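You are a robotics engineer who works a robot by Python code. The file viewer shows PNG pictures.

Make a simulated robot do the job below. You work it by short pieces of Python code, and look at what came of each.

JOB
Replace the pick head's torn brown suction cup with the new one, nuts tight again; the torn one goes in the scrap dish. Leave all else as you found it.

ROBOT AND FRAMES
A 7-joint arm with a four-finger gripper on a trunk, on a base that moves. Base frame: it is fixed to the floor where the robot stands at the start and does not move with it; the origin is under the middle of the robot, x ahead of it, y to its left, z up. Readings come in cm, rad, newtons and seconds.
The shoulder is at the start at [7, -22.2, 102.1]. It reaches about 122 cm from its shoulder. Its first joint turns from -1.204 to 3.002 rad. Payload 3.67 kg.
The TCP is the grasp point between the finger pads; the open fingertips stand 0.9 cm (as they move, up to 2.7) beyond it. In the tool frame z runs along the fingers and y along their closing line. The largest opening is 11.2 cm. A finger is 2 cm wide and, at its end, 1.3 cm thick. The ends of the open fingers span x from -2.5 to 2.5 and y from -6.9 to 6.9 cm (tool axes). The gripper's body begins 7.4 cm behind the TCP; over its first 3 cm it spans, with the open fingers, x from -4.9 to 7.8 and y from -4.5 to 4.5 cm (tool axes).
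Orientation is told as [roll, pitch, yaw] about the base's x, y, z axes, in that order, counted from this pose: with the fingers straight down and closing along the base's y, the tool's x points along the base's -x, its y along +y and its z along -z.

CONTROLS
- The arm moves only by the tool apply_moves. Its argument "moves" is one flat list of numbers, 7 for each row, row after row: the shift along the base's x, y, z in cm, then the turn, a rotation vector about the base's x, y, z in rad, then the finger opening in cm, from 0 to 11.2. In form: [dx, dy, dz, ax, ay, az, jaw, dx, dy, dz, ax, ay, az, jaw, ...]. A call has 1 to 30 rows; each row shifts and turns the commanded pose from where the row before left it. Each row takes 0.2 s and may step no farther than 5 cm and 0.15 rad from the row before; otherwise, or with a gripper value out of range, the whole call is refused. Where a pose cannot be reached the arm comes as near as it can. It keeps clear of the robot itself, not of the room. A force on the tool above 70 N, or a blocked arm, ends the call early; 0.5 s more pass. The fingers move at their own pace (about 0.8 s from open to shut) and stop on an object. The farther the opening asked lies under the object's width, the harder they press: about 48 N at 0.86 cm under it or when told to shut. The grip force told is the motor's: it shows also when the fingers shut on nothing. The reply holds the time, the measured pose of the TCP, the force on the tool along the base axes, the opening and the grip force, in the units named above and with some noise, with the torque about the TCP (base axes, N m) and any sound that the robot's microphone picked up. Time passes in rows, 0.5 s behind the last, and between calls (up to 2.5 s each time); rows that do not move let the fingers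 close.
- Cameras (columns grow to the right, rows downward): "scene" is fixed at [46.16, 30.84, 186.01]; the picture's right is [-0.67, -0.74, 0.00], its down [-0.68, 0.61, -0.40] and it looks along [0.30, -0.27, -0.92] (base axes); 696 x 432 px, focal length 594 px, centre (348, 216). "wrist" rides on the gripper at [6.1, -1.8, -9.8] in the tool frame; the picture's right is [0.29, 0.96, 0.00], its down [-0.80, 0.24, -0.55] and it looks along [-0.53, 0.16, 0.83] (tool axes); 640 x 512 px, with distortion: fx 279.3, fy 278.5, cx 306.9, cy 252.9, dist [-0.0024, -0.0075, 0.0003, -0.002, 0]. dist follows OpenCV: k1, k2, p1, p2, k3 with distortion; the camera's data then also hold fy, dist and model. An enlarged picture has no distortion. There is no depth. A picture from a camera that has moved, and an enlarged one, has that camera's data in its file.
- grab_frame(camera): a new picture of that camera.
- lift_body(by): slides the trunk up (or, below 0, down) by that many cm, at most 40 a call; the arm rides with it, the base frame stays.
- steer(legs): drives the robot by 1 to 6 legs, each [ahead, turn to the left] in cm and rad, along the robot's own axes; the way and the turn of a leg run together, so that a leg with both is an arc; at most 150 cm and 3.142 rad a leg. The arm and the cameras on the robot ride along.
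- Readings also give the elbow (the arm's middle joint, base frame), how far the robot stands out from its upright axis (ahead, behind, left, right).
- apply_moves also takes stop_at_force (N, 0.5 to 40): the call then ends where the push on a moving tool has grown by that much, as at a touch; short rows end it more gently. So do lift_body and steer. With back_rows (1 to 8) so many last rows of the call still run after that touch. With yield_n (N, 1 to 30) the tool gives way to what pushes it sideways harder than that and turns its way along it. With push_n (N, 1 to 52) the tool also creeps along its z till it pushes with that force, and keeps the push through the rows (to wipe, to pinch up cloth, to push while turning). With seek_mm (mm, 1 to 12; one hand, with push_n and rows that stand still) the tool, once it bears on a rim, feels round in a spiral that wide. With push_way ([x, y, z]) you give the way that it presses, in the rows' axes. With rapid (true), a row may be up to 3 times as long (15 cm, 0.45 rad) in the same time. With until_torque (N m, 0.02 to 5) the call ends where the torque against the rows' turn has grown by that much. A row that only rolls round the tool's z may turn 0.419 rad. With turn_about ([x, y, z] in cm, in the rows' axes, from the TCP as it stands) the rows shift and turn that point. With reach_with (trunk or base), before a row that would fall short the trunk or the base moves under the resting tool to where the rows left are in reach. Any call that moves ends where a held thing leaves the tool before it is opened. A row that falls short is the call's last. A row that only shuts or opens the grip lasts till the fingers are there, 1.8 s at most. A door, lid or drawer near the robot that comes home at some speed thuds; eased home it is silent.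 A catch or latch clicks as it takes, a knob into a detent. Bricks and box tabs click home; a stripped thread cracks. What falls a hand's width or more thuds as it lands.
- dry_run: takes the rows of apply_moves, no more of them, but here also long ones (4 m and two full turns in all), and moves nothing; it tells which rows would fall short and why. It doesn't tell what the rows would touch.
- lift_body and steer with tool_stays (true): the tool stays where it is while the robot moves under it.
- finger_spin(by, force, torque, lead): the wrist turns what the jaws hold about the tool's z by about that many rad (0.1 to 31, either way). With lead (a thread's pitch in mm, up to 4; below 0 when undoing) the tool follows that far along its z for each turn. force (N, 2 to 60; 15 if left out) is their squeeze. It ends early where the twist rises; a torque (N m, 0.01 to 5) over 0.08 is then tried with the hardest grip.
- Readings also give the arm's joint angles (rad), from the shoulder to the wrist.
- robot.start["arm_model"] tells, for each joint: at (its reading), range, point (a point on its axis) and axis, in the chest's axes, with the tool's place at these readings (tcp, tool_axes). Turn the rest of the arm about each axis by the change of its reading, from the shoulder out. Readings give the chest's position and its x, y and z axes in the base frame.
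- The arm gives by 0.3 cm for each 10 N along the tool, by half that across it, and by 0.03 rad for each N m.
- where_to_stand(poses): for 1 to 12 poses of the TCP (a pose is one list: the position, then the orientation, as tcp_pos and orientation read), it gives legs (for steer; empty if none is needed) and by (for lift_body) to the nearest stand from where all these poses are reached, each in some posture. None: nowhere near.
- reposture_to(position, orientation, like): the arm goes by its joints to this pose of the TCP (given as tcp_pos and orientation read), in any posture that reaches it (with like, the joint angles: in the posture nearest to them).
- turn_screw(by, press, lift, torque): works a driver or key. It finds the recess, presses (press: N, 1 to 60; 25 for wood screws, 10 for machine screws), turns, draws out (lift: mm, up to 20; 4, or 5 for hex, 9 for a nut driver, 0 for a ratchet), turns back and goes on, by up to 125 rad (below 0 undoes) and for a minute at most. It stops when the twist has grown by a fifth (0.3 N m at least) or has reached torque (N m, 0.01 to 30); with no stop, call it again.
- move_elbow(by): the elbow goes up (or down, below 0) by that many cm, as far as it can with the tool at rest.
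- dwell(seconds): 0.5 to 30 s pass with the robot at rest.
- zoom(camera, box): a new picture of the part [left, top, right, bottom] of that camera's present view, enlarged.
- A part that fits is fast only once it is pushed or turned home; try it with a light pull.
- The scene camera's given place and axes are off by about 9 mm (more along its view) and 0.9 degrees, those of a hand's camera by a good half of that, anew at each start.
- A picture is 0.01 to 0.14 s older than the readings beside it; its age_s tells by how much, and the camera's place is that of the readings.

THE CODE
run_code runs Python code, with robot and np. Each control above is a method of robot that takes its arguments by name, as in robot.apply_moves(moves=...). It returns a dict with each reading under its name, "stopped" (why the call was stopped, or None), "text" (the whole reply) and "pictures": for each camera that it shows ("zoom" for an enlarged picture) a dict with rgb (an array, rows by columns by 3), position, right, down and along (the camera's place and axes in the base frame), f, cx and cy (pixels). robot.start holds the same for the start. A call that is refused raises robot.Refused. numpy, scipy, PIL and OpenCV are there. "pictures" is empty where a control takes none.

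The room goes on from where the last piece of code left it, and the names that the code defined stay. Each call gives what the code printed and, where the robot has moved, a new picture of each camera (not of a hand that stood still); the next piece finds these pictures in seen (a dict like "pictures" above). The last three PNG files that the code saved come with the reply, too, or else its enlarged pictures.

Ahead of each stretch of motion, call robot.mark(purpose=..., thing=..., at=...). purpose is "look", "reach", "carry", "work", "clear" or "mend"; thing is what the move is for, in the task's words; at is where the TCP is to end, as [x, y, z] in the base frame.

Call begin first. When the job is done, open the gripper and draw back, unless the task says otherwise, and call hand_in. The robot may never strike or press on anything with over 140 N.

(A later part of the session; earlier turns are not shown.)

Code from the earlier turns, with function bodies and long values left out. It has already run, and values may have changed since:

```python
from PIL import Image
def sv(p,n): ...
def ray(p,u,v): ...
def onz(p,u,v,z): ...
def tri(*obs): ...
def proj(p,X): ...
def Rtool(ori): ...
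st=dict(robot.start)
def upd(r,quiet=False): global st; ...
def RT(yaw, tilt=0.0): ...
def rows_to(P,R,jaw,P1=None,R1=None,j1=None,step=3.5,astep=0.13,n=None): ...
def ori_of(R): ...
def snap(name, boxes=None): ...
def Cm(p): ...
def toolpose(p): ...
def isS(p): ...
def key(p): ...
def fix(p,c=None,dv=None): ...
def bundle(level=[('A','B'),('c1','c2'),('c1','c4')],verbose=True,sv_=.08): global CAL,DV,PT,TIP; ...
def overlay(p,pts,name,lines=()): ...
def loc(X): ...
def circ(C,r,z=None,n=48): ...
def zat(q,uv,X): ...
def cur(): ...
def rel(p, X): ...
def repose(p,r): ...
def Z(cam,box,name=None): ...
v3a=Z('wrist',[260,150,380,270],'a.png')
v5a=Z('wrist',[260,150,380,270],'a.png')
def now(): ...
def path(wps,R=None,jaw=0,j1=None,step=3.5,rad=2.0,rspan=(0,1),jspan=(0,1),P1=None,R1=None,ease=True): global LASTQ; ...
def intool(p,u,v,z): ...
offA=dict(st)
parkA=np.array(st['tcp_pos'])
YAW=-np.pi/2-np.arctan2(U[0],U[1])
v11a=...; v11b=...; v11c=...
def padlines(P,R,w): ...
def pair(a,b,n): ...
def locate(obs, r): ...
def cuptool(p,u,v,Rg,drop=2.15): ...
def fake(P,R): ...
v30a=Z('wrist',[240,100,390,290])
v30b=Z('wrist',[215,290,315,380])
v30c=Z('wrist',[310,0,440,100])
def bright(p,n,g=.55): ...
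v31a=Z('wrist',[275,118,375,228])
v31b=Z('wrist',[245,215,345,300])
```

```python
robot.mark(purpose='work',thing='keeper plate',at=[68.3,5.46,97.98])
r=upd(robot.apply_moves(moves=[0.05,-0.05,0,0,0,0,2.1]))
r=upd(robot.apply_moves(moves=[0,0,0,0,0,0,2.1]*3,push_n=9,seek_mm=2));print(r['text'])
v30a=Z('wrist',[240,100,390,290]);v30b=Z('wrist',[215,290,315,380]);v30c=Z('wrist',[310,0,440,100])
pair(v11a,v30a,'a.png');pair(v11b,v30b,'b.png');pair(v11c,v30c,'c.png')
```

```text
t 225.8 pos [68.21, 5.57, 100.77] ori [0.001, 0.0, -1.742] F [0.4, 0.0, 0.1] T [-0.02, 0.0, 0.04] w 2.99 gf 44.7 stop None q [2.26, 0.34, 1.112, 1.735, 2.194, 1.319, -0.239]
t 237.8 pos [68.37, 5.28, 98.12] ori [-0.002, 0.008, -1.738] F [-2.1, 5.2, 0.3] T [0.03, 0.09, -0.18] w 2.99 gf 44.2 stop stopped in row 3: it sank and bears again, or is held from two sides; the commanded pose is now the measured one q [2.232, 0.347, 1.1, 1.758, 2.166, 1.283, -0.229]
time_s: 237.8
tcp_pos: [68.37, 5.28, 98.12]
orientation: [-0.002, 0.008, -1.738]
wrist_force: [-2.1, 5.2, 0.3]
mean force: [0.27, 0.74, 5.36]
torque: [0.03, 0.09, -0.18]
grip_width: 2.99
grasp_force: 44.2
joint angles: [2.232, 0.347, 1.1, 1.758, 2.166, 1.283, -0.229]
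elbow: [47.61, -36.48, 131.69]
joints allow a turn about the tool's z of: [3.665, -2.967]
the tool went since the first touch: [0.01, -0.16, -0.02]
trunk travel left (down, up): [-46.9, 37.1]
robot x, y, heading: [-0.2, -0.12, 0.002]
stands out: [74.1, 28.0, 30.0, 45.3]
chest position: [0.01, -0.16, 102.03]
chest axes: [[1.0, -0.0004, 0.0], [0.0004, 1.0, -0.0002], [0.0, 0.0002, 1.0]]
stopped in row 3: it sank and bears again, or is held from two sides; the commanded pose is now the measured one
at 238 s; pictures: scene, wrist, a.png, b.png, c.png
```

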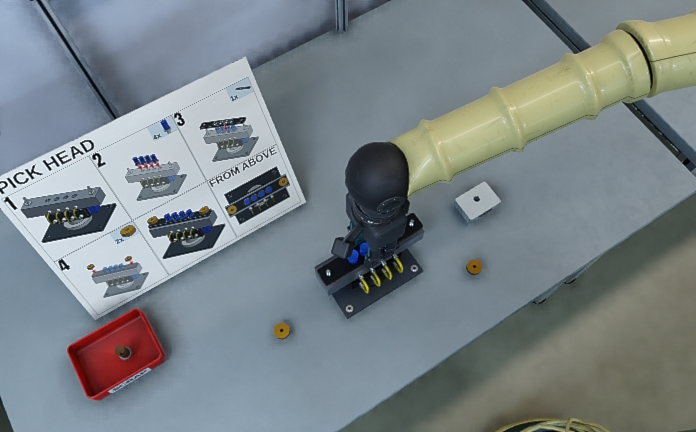

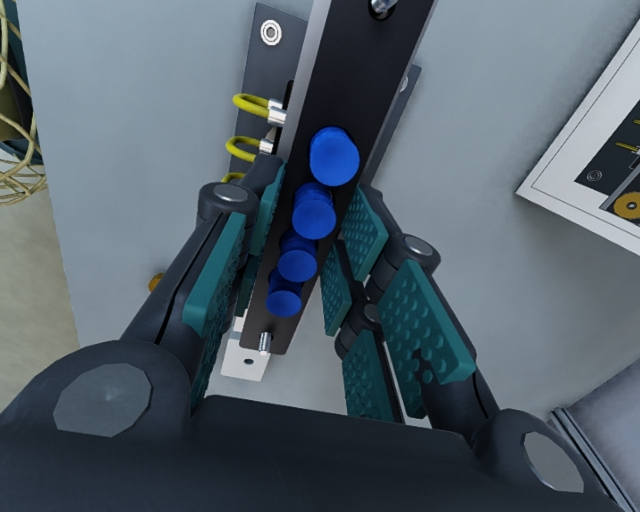

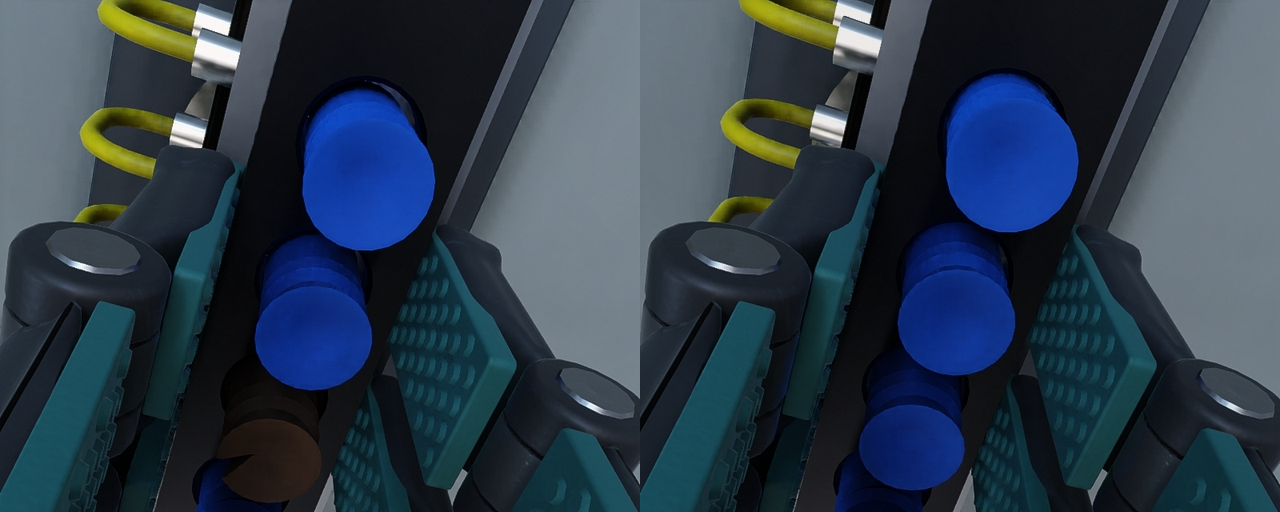

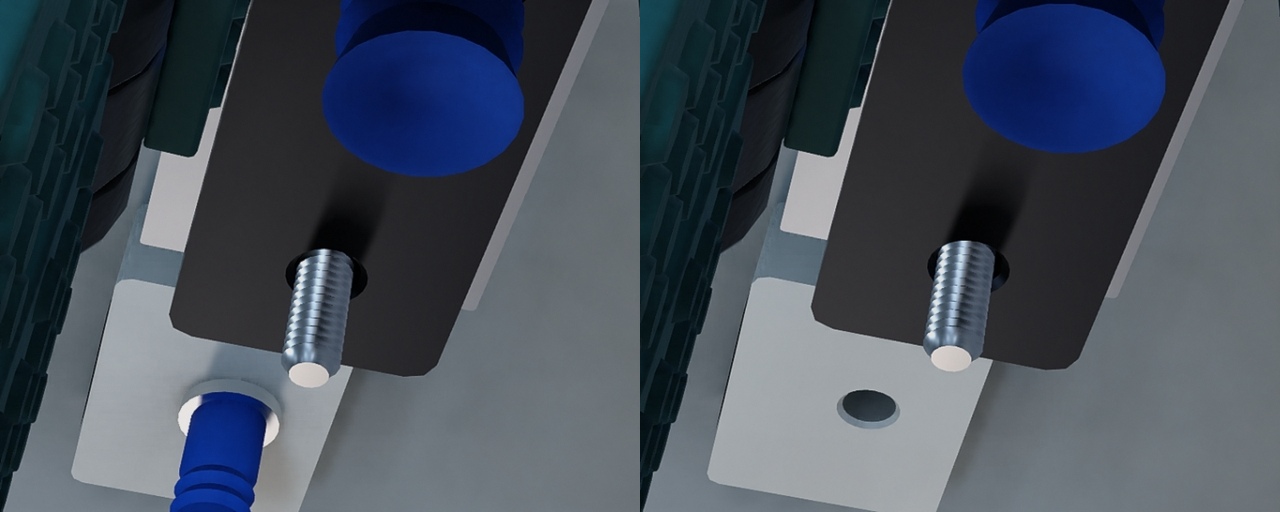

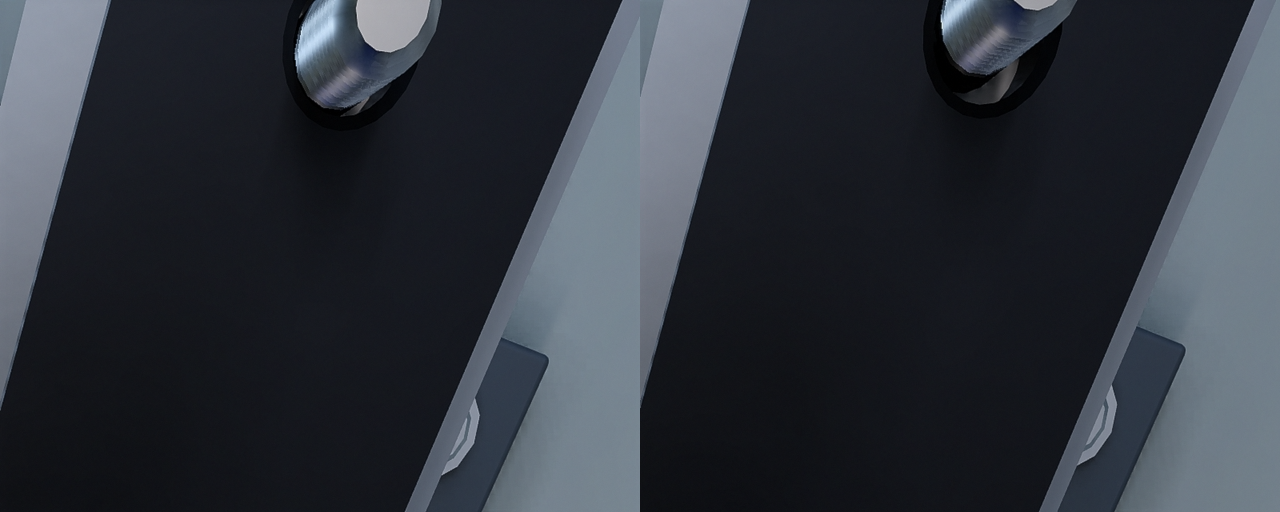

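```python
r=upd(robot.apply_moves(moves=[-0.04,0.16,-.08,0,0,-.002,2.1,0,0,-.2,0,0,0,2.1,0,0,0,0,0,0,2.1,0,0,0,0,0,0,2.1]));print(r['mean force'])
v30a=Z('wrist',[240,100,390,290]);v30b=Z('wrist',[215,290,315,380]);v30c=Z('wrist',[310,0,440,100])
pair(v11a,v30a,'a.png');pair(v11b,v30b,'b.png');pair(v11c,v30c,'c.png')
```

```text
t 238.7 pos [68.33, 5.32, 98.11] ori [0.002, 0.009, -1.736] F [-0.6, -1.2, 4.8] T [0.31, -0.08, -0.02] w 2.99 gf 44.3 stop None q [2.232, 0.346, 1.1, 1.759, 2.162, 1.283, -0.23]
[0.89, -1.08, 5.44]
at 239 s; pictures: scene, wrist, a.png, b.png, c.png
```

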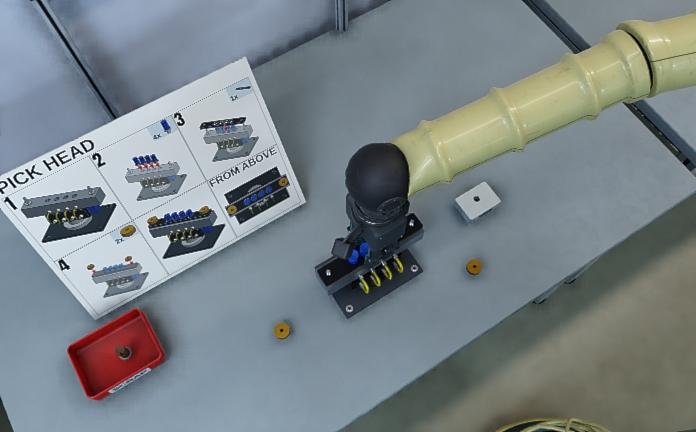

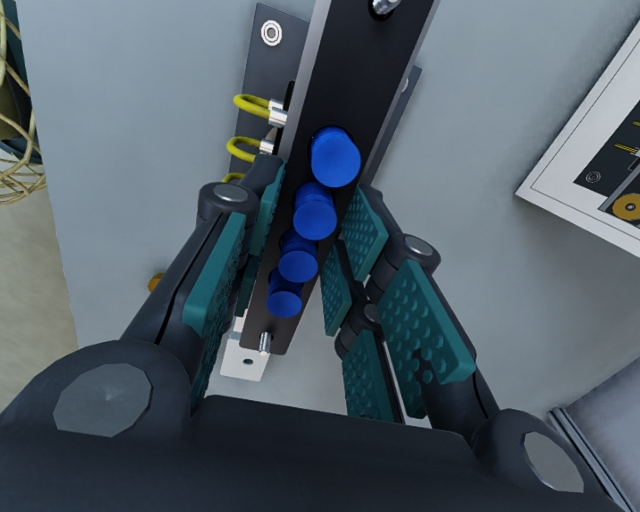

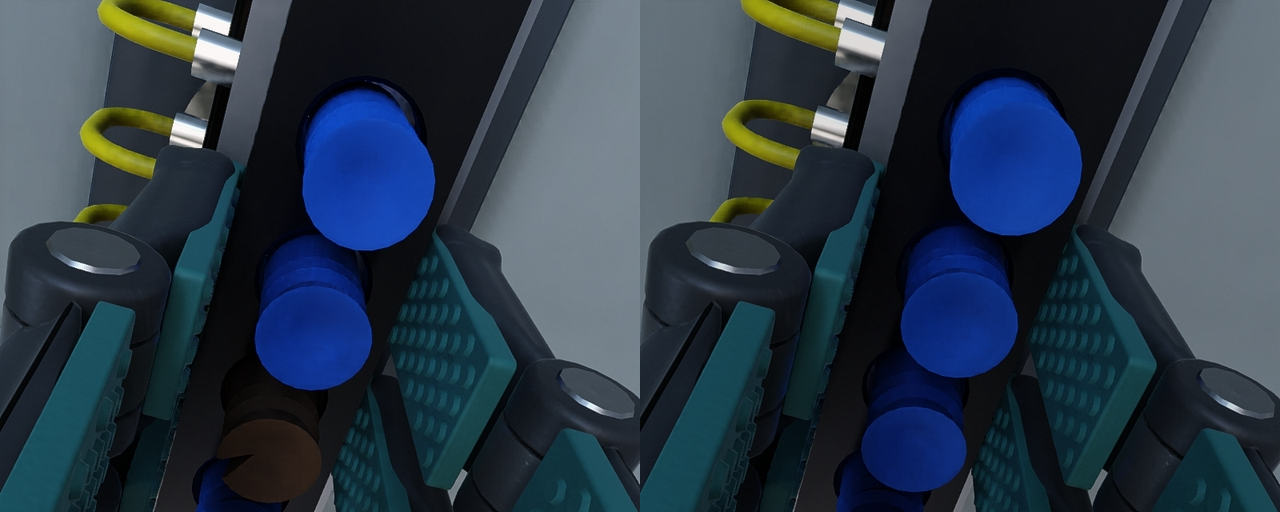

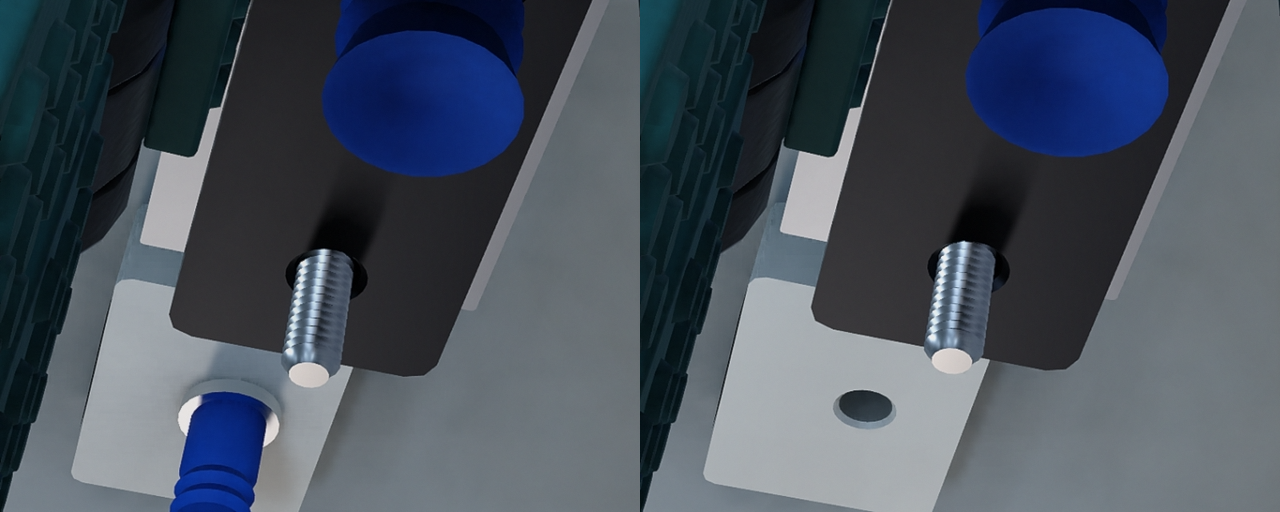

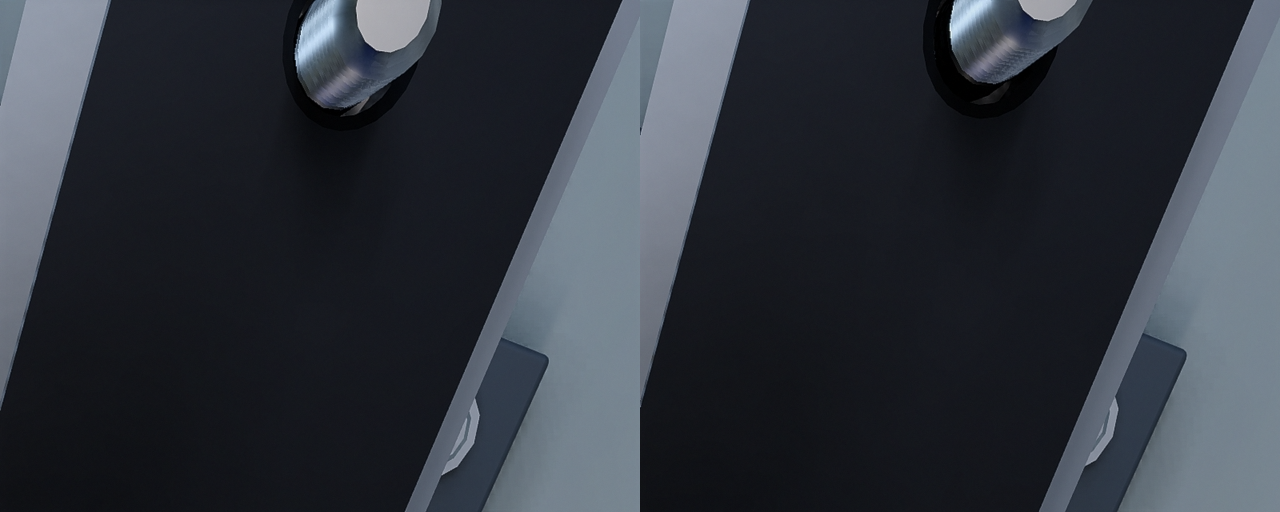

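```python
robot.mark(purpose='clear',thing='keeper plate',at=[68.33,5.4,102.3])
r=upd(robot.apply_moves(moves=[0,0,0.2,0,0,0,3.9,0,0,0,0,0,0,3.9]))
v32b=Z('wrist',[215,290,315,380]);pair(v11b,v32b,'c.png')
robot.mark(purpose='reach',thing='left nut',at=[70.03,23.93,87.95])
P,R=now()
m=path([[*P[:2],102.6],[*parkA[:2],102.4],[*parkA[:2],90.3]],RT(YAW),3.9,rad=2.5,step=4.2)
r=upd(robot.apply_moves(moves=m))
v33a=Z('wrist',[260,150,380,270],'a.png');s8=Z('scene',[300,195,440,325],'b.png')
```

```text
t 239.5 pos [68.39, 5.33, 97.88] ori [0.0, 0.009, -1.736] F [-0.6, 0.1, -0.3] T [-0.04, -0.02, -0.01] w 3.92 gf 0.1 stop None q [2.231, 0.346, 1.1, 1.758, 2.162, 1.281, -0.23]
t 242.6 pos [70.03, 23.98, 90.26] ori [-0.003, 0.002, -1.745] F [0.9, -0.1, 0.4] T [0.02, 0.0, 0.03] w 3.92 gf 0.1 stop None q [2.093, -0.002, 1.115, 1.482, 2.171, 1.225, -0.143]
at 243 s; pictures: scene, wrist, c.png, a.png, b.png
```

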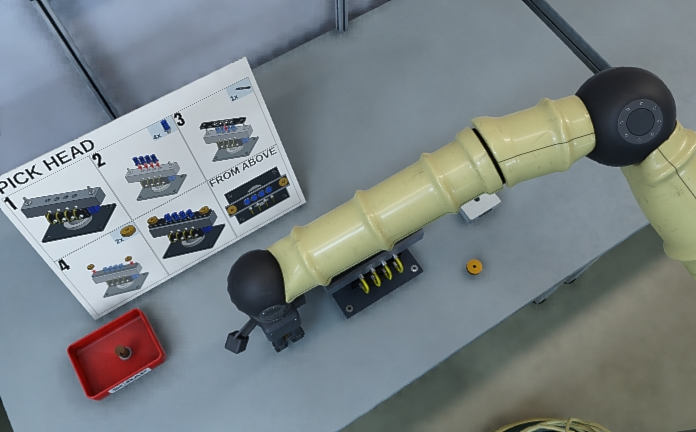

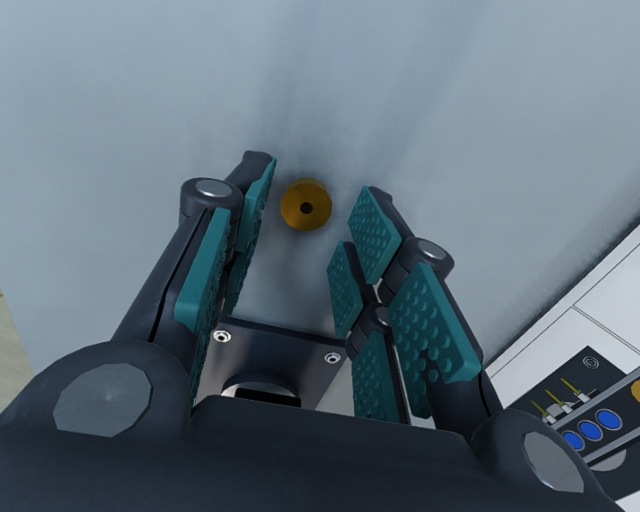

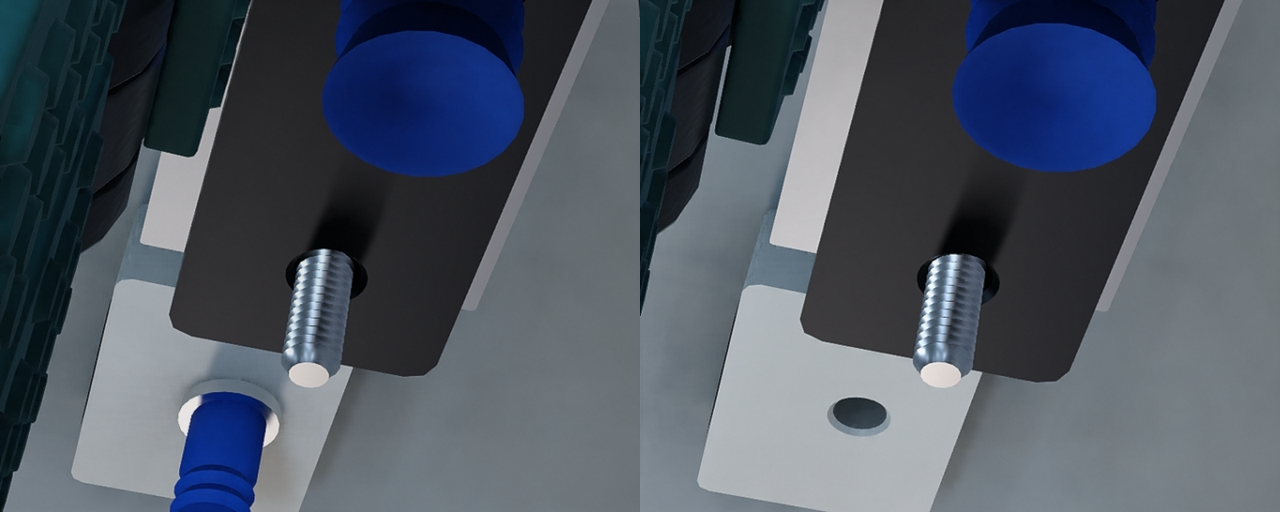

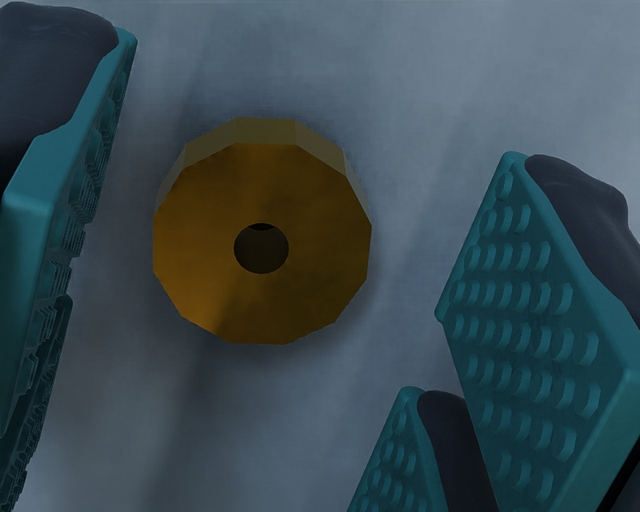

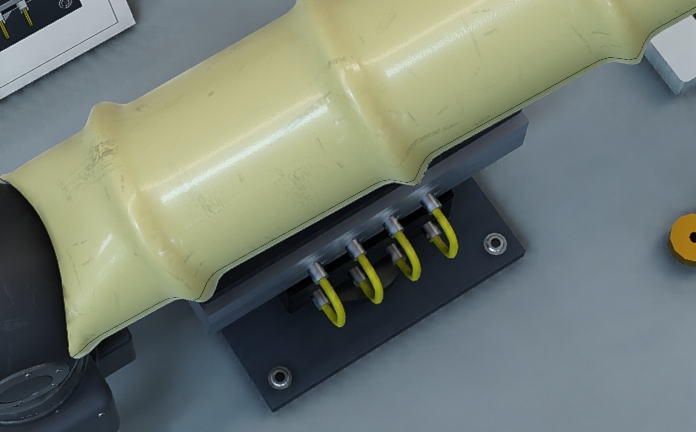

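```python
N=onz(fix(v33a),261.5,248,86.22);P,R=now();d=np.r_[N[:2],87.98]-P;print(N,d)
r=upd(robot.apply_moves(moves=[*map(float,d/2),0,0,0,3.6]*2+[0,0,0,0,0,0,1.5]))
v34a=Z('wrist',[260,150,380,270],'c.png');gripA=dict(st)
if 2.3<st['grip_width']<2.7:
    robot.mark(purpose='carry',thing='left nut',at=[69.66,13.44,99.6])
    P,R=now();h=np.array([69.66,13.44,100.9])
    m=path([[*P[:2],102.6],[*h[:2],102.6],h],None,1.5,rad=2.5,step=3.8)
    r=upd(robot.apply_moves(moves=m))
    v35a=Z('wrist',[260,150,380,270],'a.png');v35b=Z('wrist',[210,260,330,405],'b.png');pair(v5a,v35a,'a.png')
```

```text
[70.091 24.05  86.22 ] [ 0.061  0.07  -2.28 ]
t 243.9 pos [69.96, 24.1, 88.09] ori [-0.003, 0.0, -1.743] F [-0.3, 0.0, 0.3] T [0.06, -0.01, -0.02] w 2.42 gf 40.2 stop None q [2.08, -0.014, 1.091, 1.487, 2.166, 1.194, -0.141]
t 246.8 pos [69.73, 13.36, 100.79] ori [-0.005, -0.003, -1.744] F [-0.4, 0.1, 0.0] T [0.01, -0.01, 0.01] w 2.42 gf 40.1 stop None q [2.217, 0.197, 1.152, 1.593, 2.218, 1.342, -0.218]
at 247 s; pictures: scene, wrist, c.png, b.png, a.png
```

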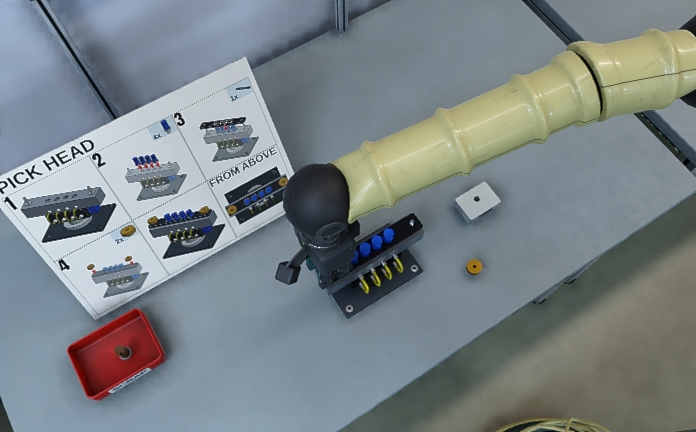

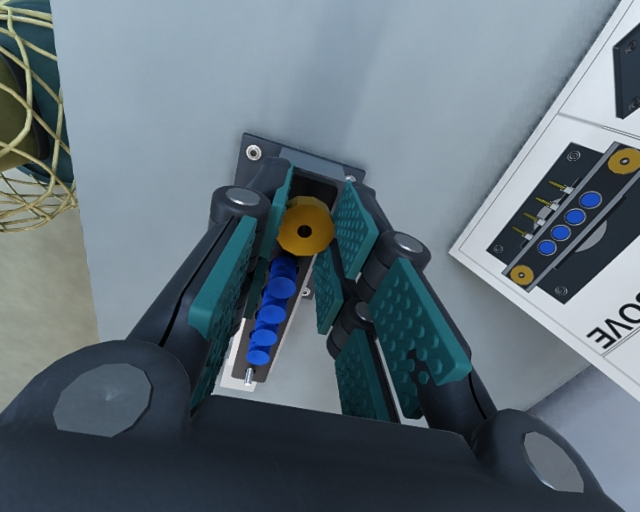

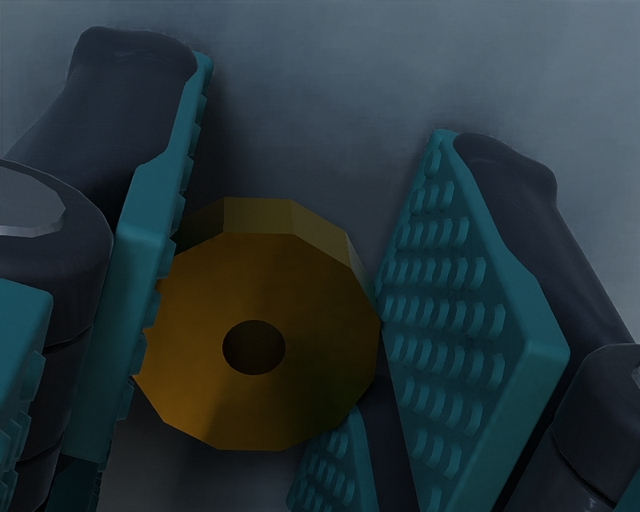

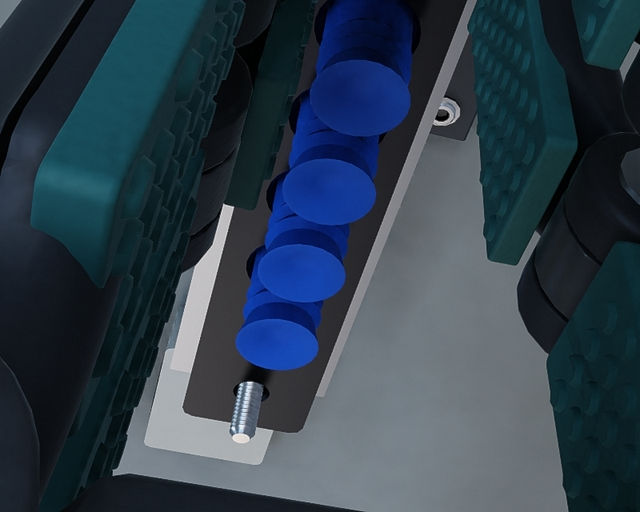

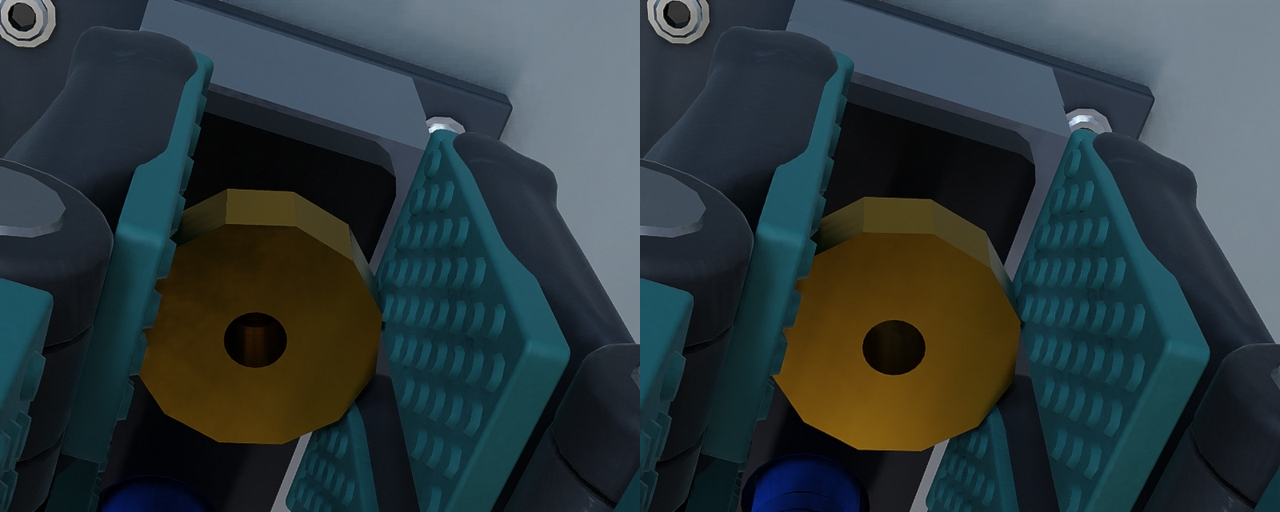

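```python
for z in (1.7,1.8,1.9): print(intool(v35a,254,347.5,z),np.linalg.norm(intool(v35a,222,232,z)-intool(v35a,286,450,z)),np.linalg.norm(intool(v35a,293,234,z)-intool(v35a,219,450,z)))
Pq,Rq=locate([(v35b,360.5,98,PT['c1']),(v35b,329,192,PT['c2']),(v35b,301,273.5,PT['c3']),(v35b,277,344.5,PT['c4']),(v35b,241,439,PT['sB']),(v35a,37,14,PT['boltFL'])],st)
print(Pq+Rq@(intool(v35a,254,347.5,1.8)+[0,0,1.4]),PT['sA'])
Pq,Rq=locate([(v5a,21,16,PT['boltFL'])],offA);print(Pq+Rq@[.02,.02,3.2])
```

```text
[-0.019  0.012  1.7  ] 2.688560914300938 2.7029642215423246
[-0.073  0.028  1.8  ] 2.713185546601891 2.727720774285493
[-0.126  0.044  1.9  ] 2.7378101789028433 2.7524773270286595
  delta [-0.082  0.09   0.045  0.    -0.002  0.   ] res [-0.01  0.   -0.01 -0.   -0.   -0.01 -0.    0.    0.01  0.01  0.01 -0.  ]
[69.651 13.368 97.635] [69.643 13.456 97.216]
  delta [ 0.07   0.035 -0.021  0.    -0.    -0.   ] res [ 0. -0.]
[69.748 13.41  96.909]
at 247 s; pictures: none, as the robot has not moved
```

```python
r=upd(robot.apply_moves(moves=[0,0.04,-.25,0,0,0,1.5]+[0,0,-.15,0,0,0,1.5]*9,stop_at_force=4))
v36a=Z('wrist',[260,150,380,270]);pair(v5a,v36a,'a.png')
```

```text
t 249.3 pos [69.6, 13.46, 99.53] ori [0.0, -0.004, -1.743] F [-0.4, 0.9, -0.3] T [0.02, -0.08, -0.02] w 2.42 gf 40.0 stop stopped in row 10: the force on the tool changed by as much as was asked; the commanded pose now lies on the row's line, as far along as the tool got q [2.206, 0.197, 1.145, 1.606, 2.206, 1.325, -0.209]
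at 249 s; pictures: scene, wrist, a.png
```

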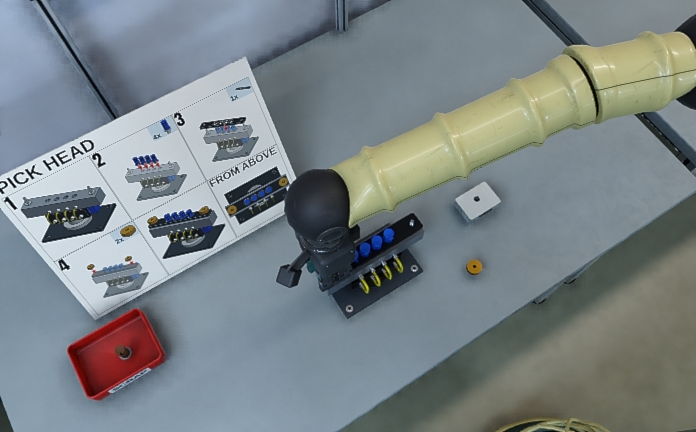

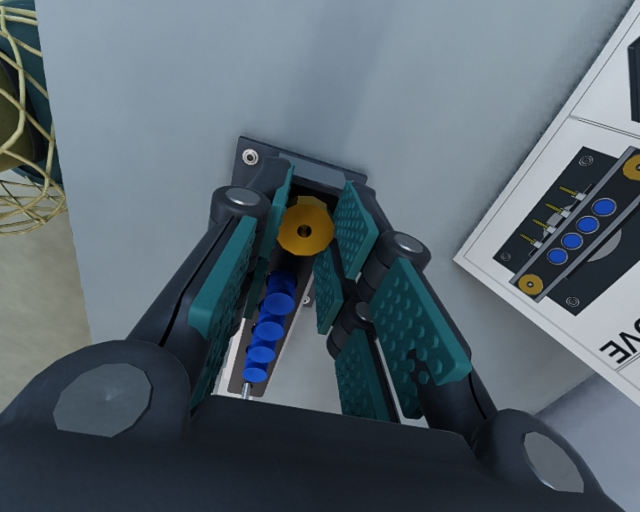

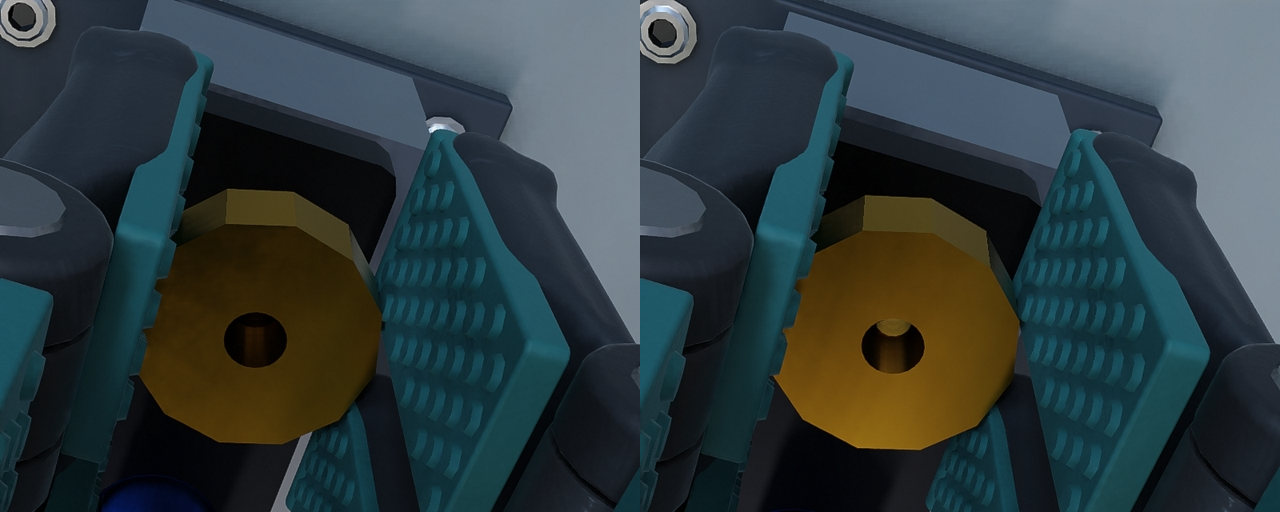

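```python
robot.mark(purpose='work',thing='left nut',at=[69.65,13.46,99.1])
r=upd(robot.finger_spin(by=31,force=15,torque=0.6,lead=1.0));print(r['text'].split('chest axes')[1],r.get('mean force'))
v37a=Z('wrist',[260,150,380,270]);pair(v3a,v37a,'a.png')
```

```text
t 310.4 pos [69.71, 13.42, 99.05] ori [-0.002, 0.004, -1.713] F [0.3, 0.8, -0.4] T [0.01, 0.0, -0.03] w 3.7 gf 0.1 stop the twist at the wrist rose to the torque asked for q [2.044, 0.251, 1.347, 1.613, 2.028, 1.461, -0.143]
: [[1.0, 0.0001, -0.0001], [-0.0001, 1.0, 0.0002], [0.0001, -0.0002, 1.0]]
fingers rolled: 26.058
strokes: 11
stopped: the twist at the wrist rose to the torque asked for [0.97, -0.12, -0.41]
at 310 s; pictures: scene, wrist, a.png
```

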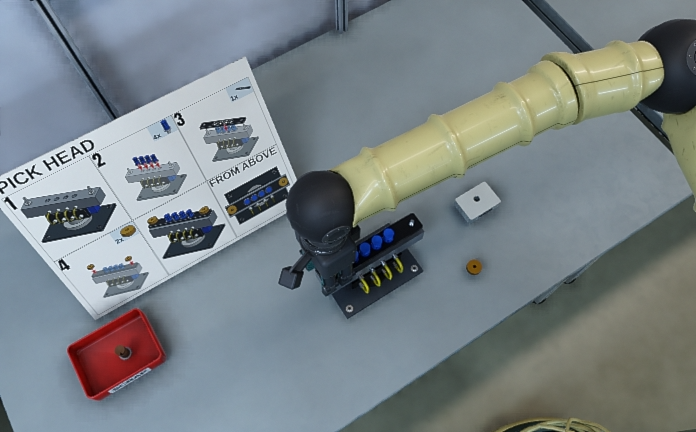

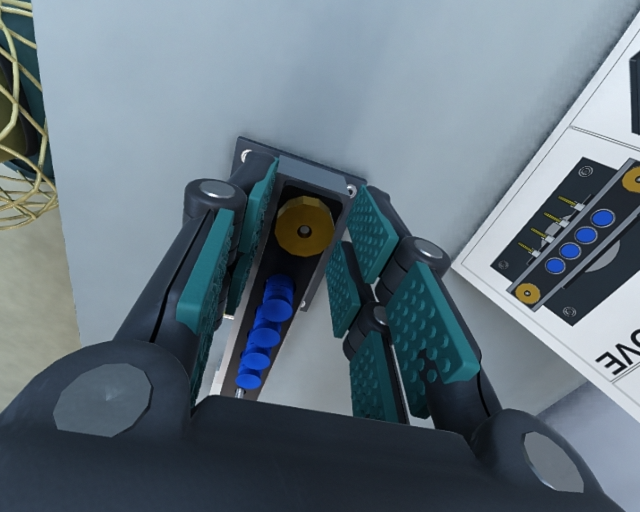

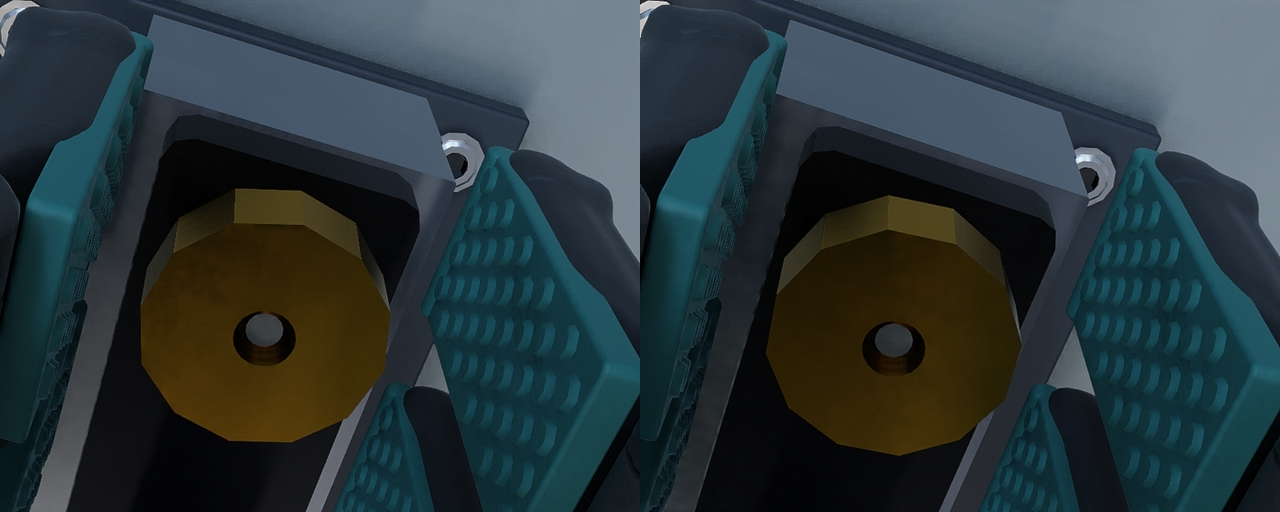

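```python
robot.mark(purpose='reach',thing='right nut',at=[56.0,-8.44,87.95])
P,R=now()
m=path([[*P[:2],102.8],[56.0,-8.44,102.4],[56.0,-8.44,90.3]],RT(YAW),3.9,rad=3,step=4.2,rspan=(.15,.8))
r=upd(robot.apply_moves(moves=m))
v38a=Z('wrist',[260,150,380,270],'a.png');s9=Z('scene',[300,195,440,325],'b.png')
```

```text
t 313.7 pos [55.99, -8.36, 90.32] ori [0.003, 0.002, -1.74] F [-0.3, 0.3, 0.6] T [0.0, 0.02, 0.0] w 3.96 gf 0.2 stop None q [2.068, 0.731, 1.246, 2.204, 1.88, 1.374, -0.019]
at 314 s; pictures: scene, wrist, a.png, b.png
```

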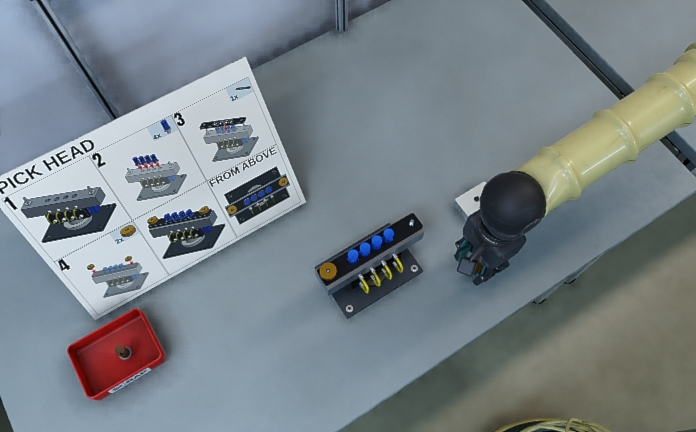

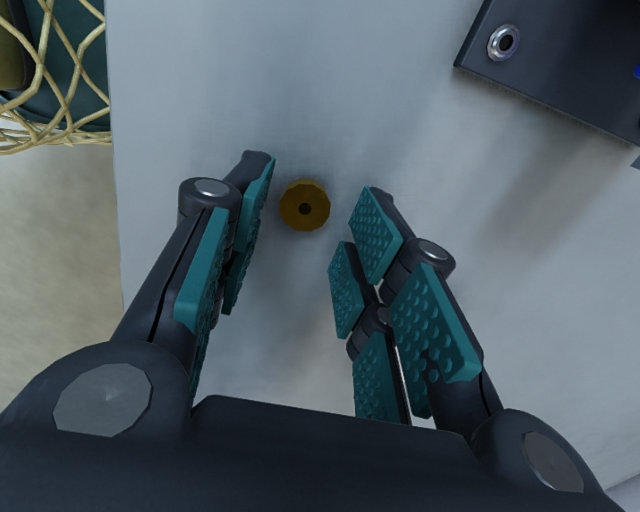

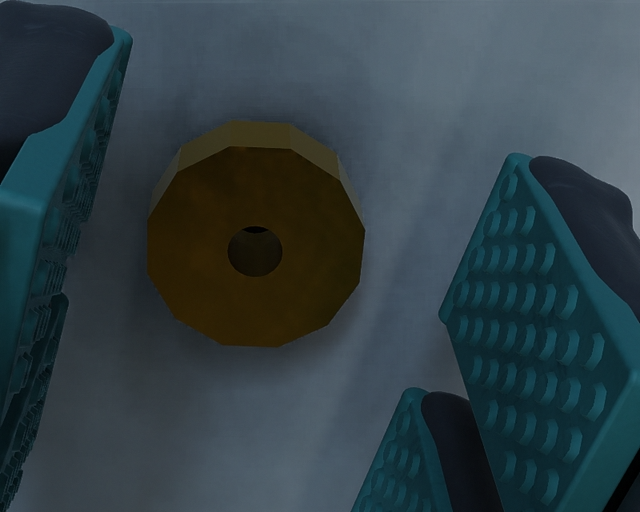

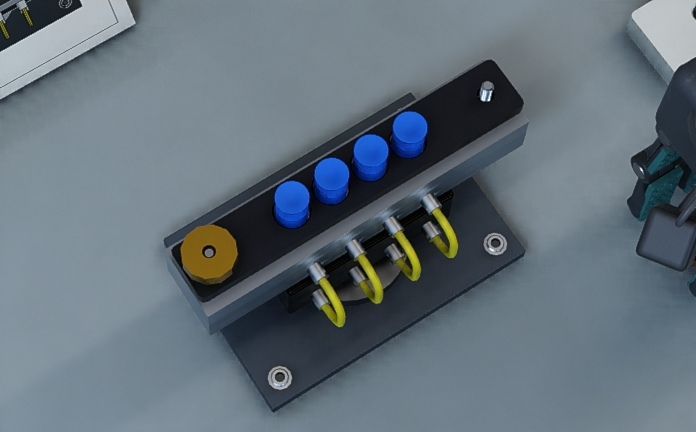

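```python
N=onz(fix(v38a),255.5,251.5,86.22);P,R=now();d=np.r_[N[:2],87.96]-P;print(N,d)
r=upd(robot.apply_moves(moves=[*map(float,d/2),0,0,0,3.6]*2+[0,0,0,0,0,0,1.5]))
gripB=dict(st)
if 2.3<st['grip_width']<2.7:
    robot.mark(purpose='carry',thing='right nut',at=[66.97,-2.26,99.55])
    P,R=now();h=np.array([66.97,-2.26,100.85])
    m=path([[*P[:2],102.6],[*h[:2],102.6],h],None,1.5,rad=3,step=3.8)
    r=upd(robot.apply_moves(moves=m))
    v39a=Z('wrist',[260,150,380,270],'a.png');v39b=Z('wrist',[235,10,410,160],'b.png')
```

```text
[56.012 -8.376 86.22 ] [ 0.022 -0.016 -2.36 ]
t 315.2 pos [56.01, -8.49, 87.91] ori [0.002, 0.004, -1.739] F [0.6, 0.1, -0.2] T [-0.01, 0.01, -0.02] w 2.45 gf 40.7 stop None q [2.044, 0.73, 1.22, 2.215, 1.84, 1.346, -0.01]
t 318.3 pos [67.0, -2.19, 100.96] ori [0.002, 0.004, -1.739] F [0.0, 0.0, 0.1] T [-0.03, 0.01, 0.01] w 2.45 gf 39.6 stop None q [2.101, 0.548, 1.33, 1.838, 2.014, 1.501, -0.183]
at 318 s; pictures: scene, wrist, a.png, b.png
```

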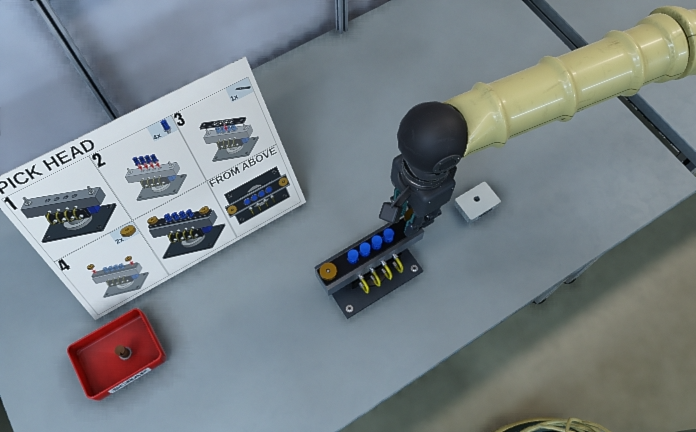

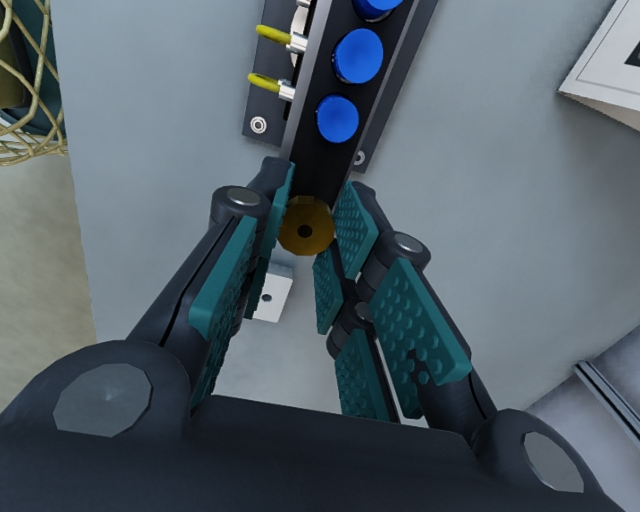

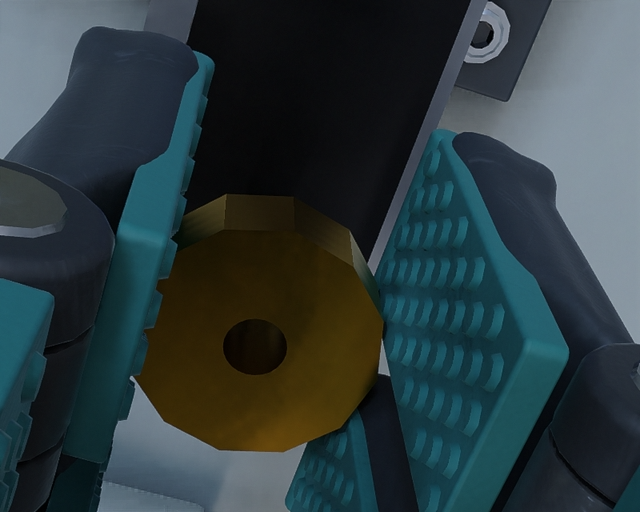

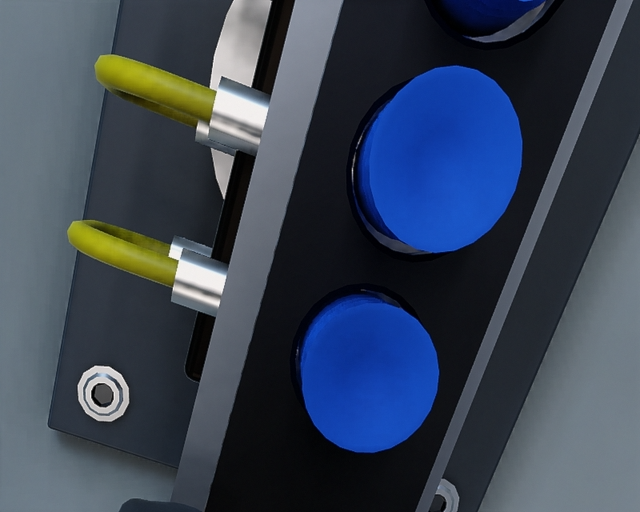

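```python
Pq,Rq=locate([(v39b,445.5,159.5,PT['c3']),(v39b,371,379,PT['c4'])],st)
X=Pq+Rq@(intool(v39a,255,346.5,1.66)+[0,0,1.4]);d=PT['sB']-X;print(X,d)
d=np.clip(d[:2]*.6,-.15,.15)
r=upd(robot.apply_moves(moves=[float(d[0]),float(d[1]),-.3,0,0,0,1.5]+[0,0,-.15,0,0,0,1.5]*11,stop_at_force=4))
v40a=Z('wrist',[260,150,380,270],'a.png')
```

```text
delta [-0.059  0.001 -0.04  -0.     0.    -0.   ] res [ 0.  0. -0. -0.]
[66.964 -2.163 97.86 ] [-0.004 -0.106 -0.641]
t 320.3 pos [66.96, -2.31, 100.04] ori [0.0, 0.004, -1.739] F [-0.9, -2.8, -1.0] T [-0.09, -0.01, 0.0] w 2.45 gf 38.9 stop stopped in row 7: the force on the tool changed by as much as was asked; the commanded pose now lies on the row's line, as far along as the tool got q [2.094, 0.552, 1.323, 1.847, 2.005, 1.491, -0.18]
at 320 s; pictures: scene, wrist, a.png
```

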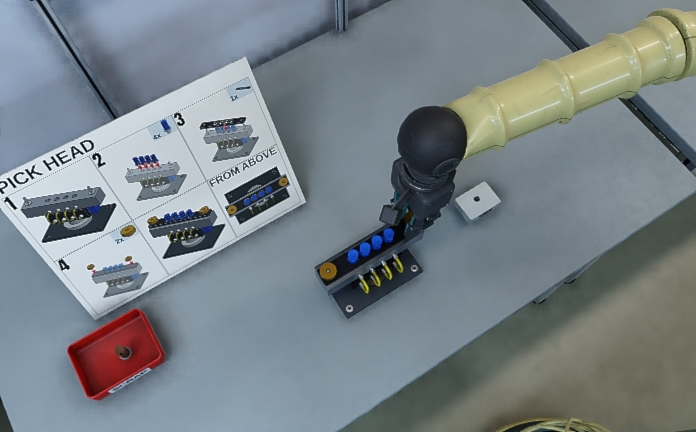

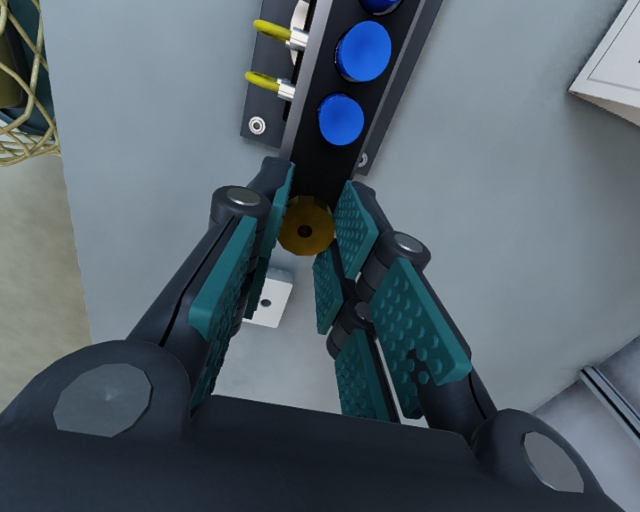

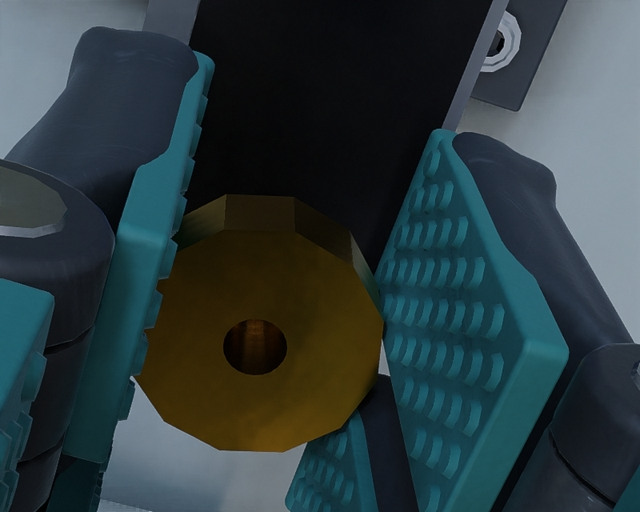

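```python
r=upd(robot.apply_moves(moves=[-0.01,-0.06,-.1,0,0,0,1.5]+[0,0,-.13,0,0,0,1.5]*6,stop_at_force=6))
v41a=Z('wrist',[260,150,380,270]);pair(v36a,v41a,'a.png')
```

```text
t 322.5 pos [67.0, -2.35, 99.34] ori [0.001, 0.003, -1.741] F [2.1, -1.5, 1.3] T [0.02, -0.02, -0.03] w 2.45 gf 39.8 stop stopped in row 7: the force on the tool changed by as much as was asked; the commanded pose now lies on the row's line, as far along as the tool got q [2.089, 0.552, 1.316, 1.854, 1.998, 1.482, -0.176]
at 322 s; pictures: scene, wrist, a.png
```

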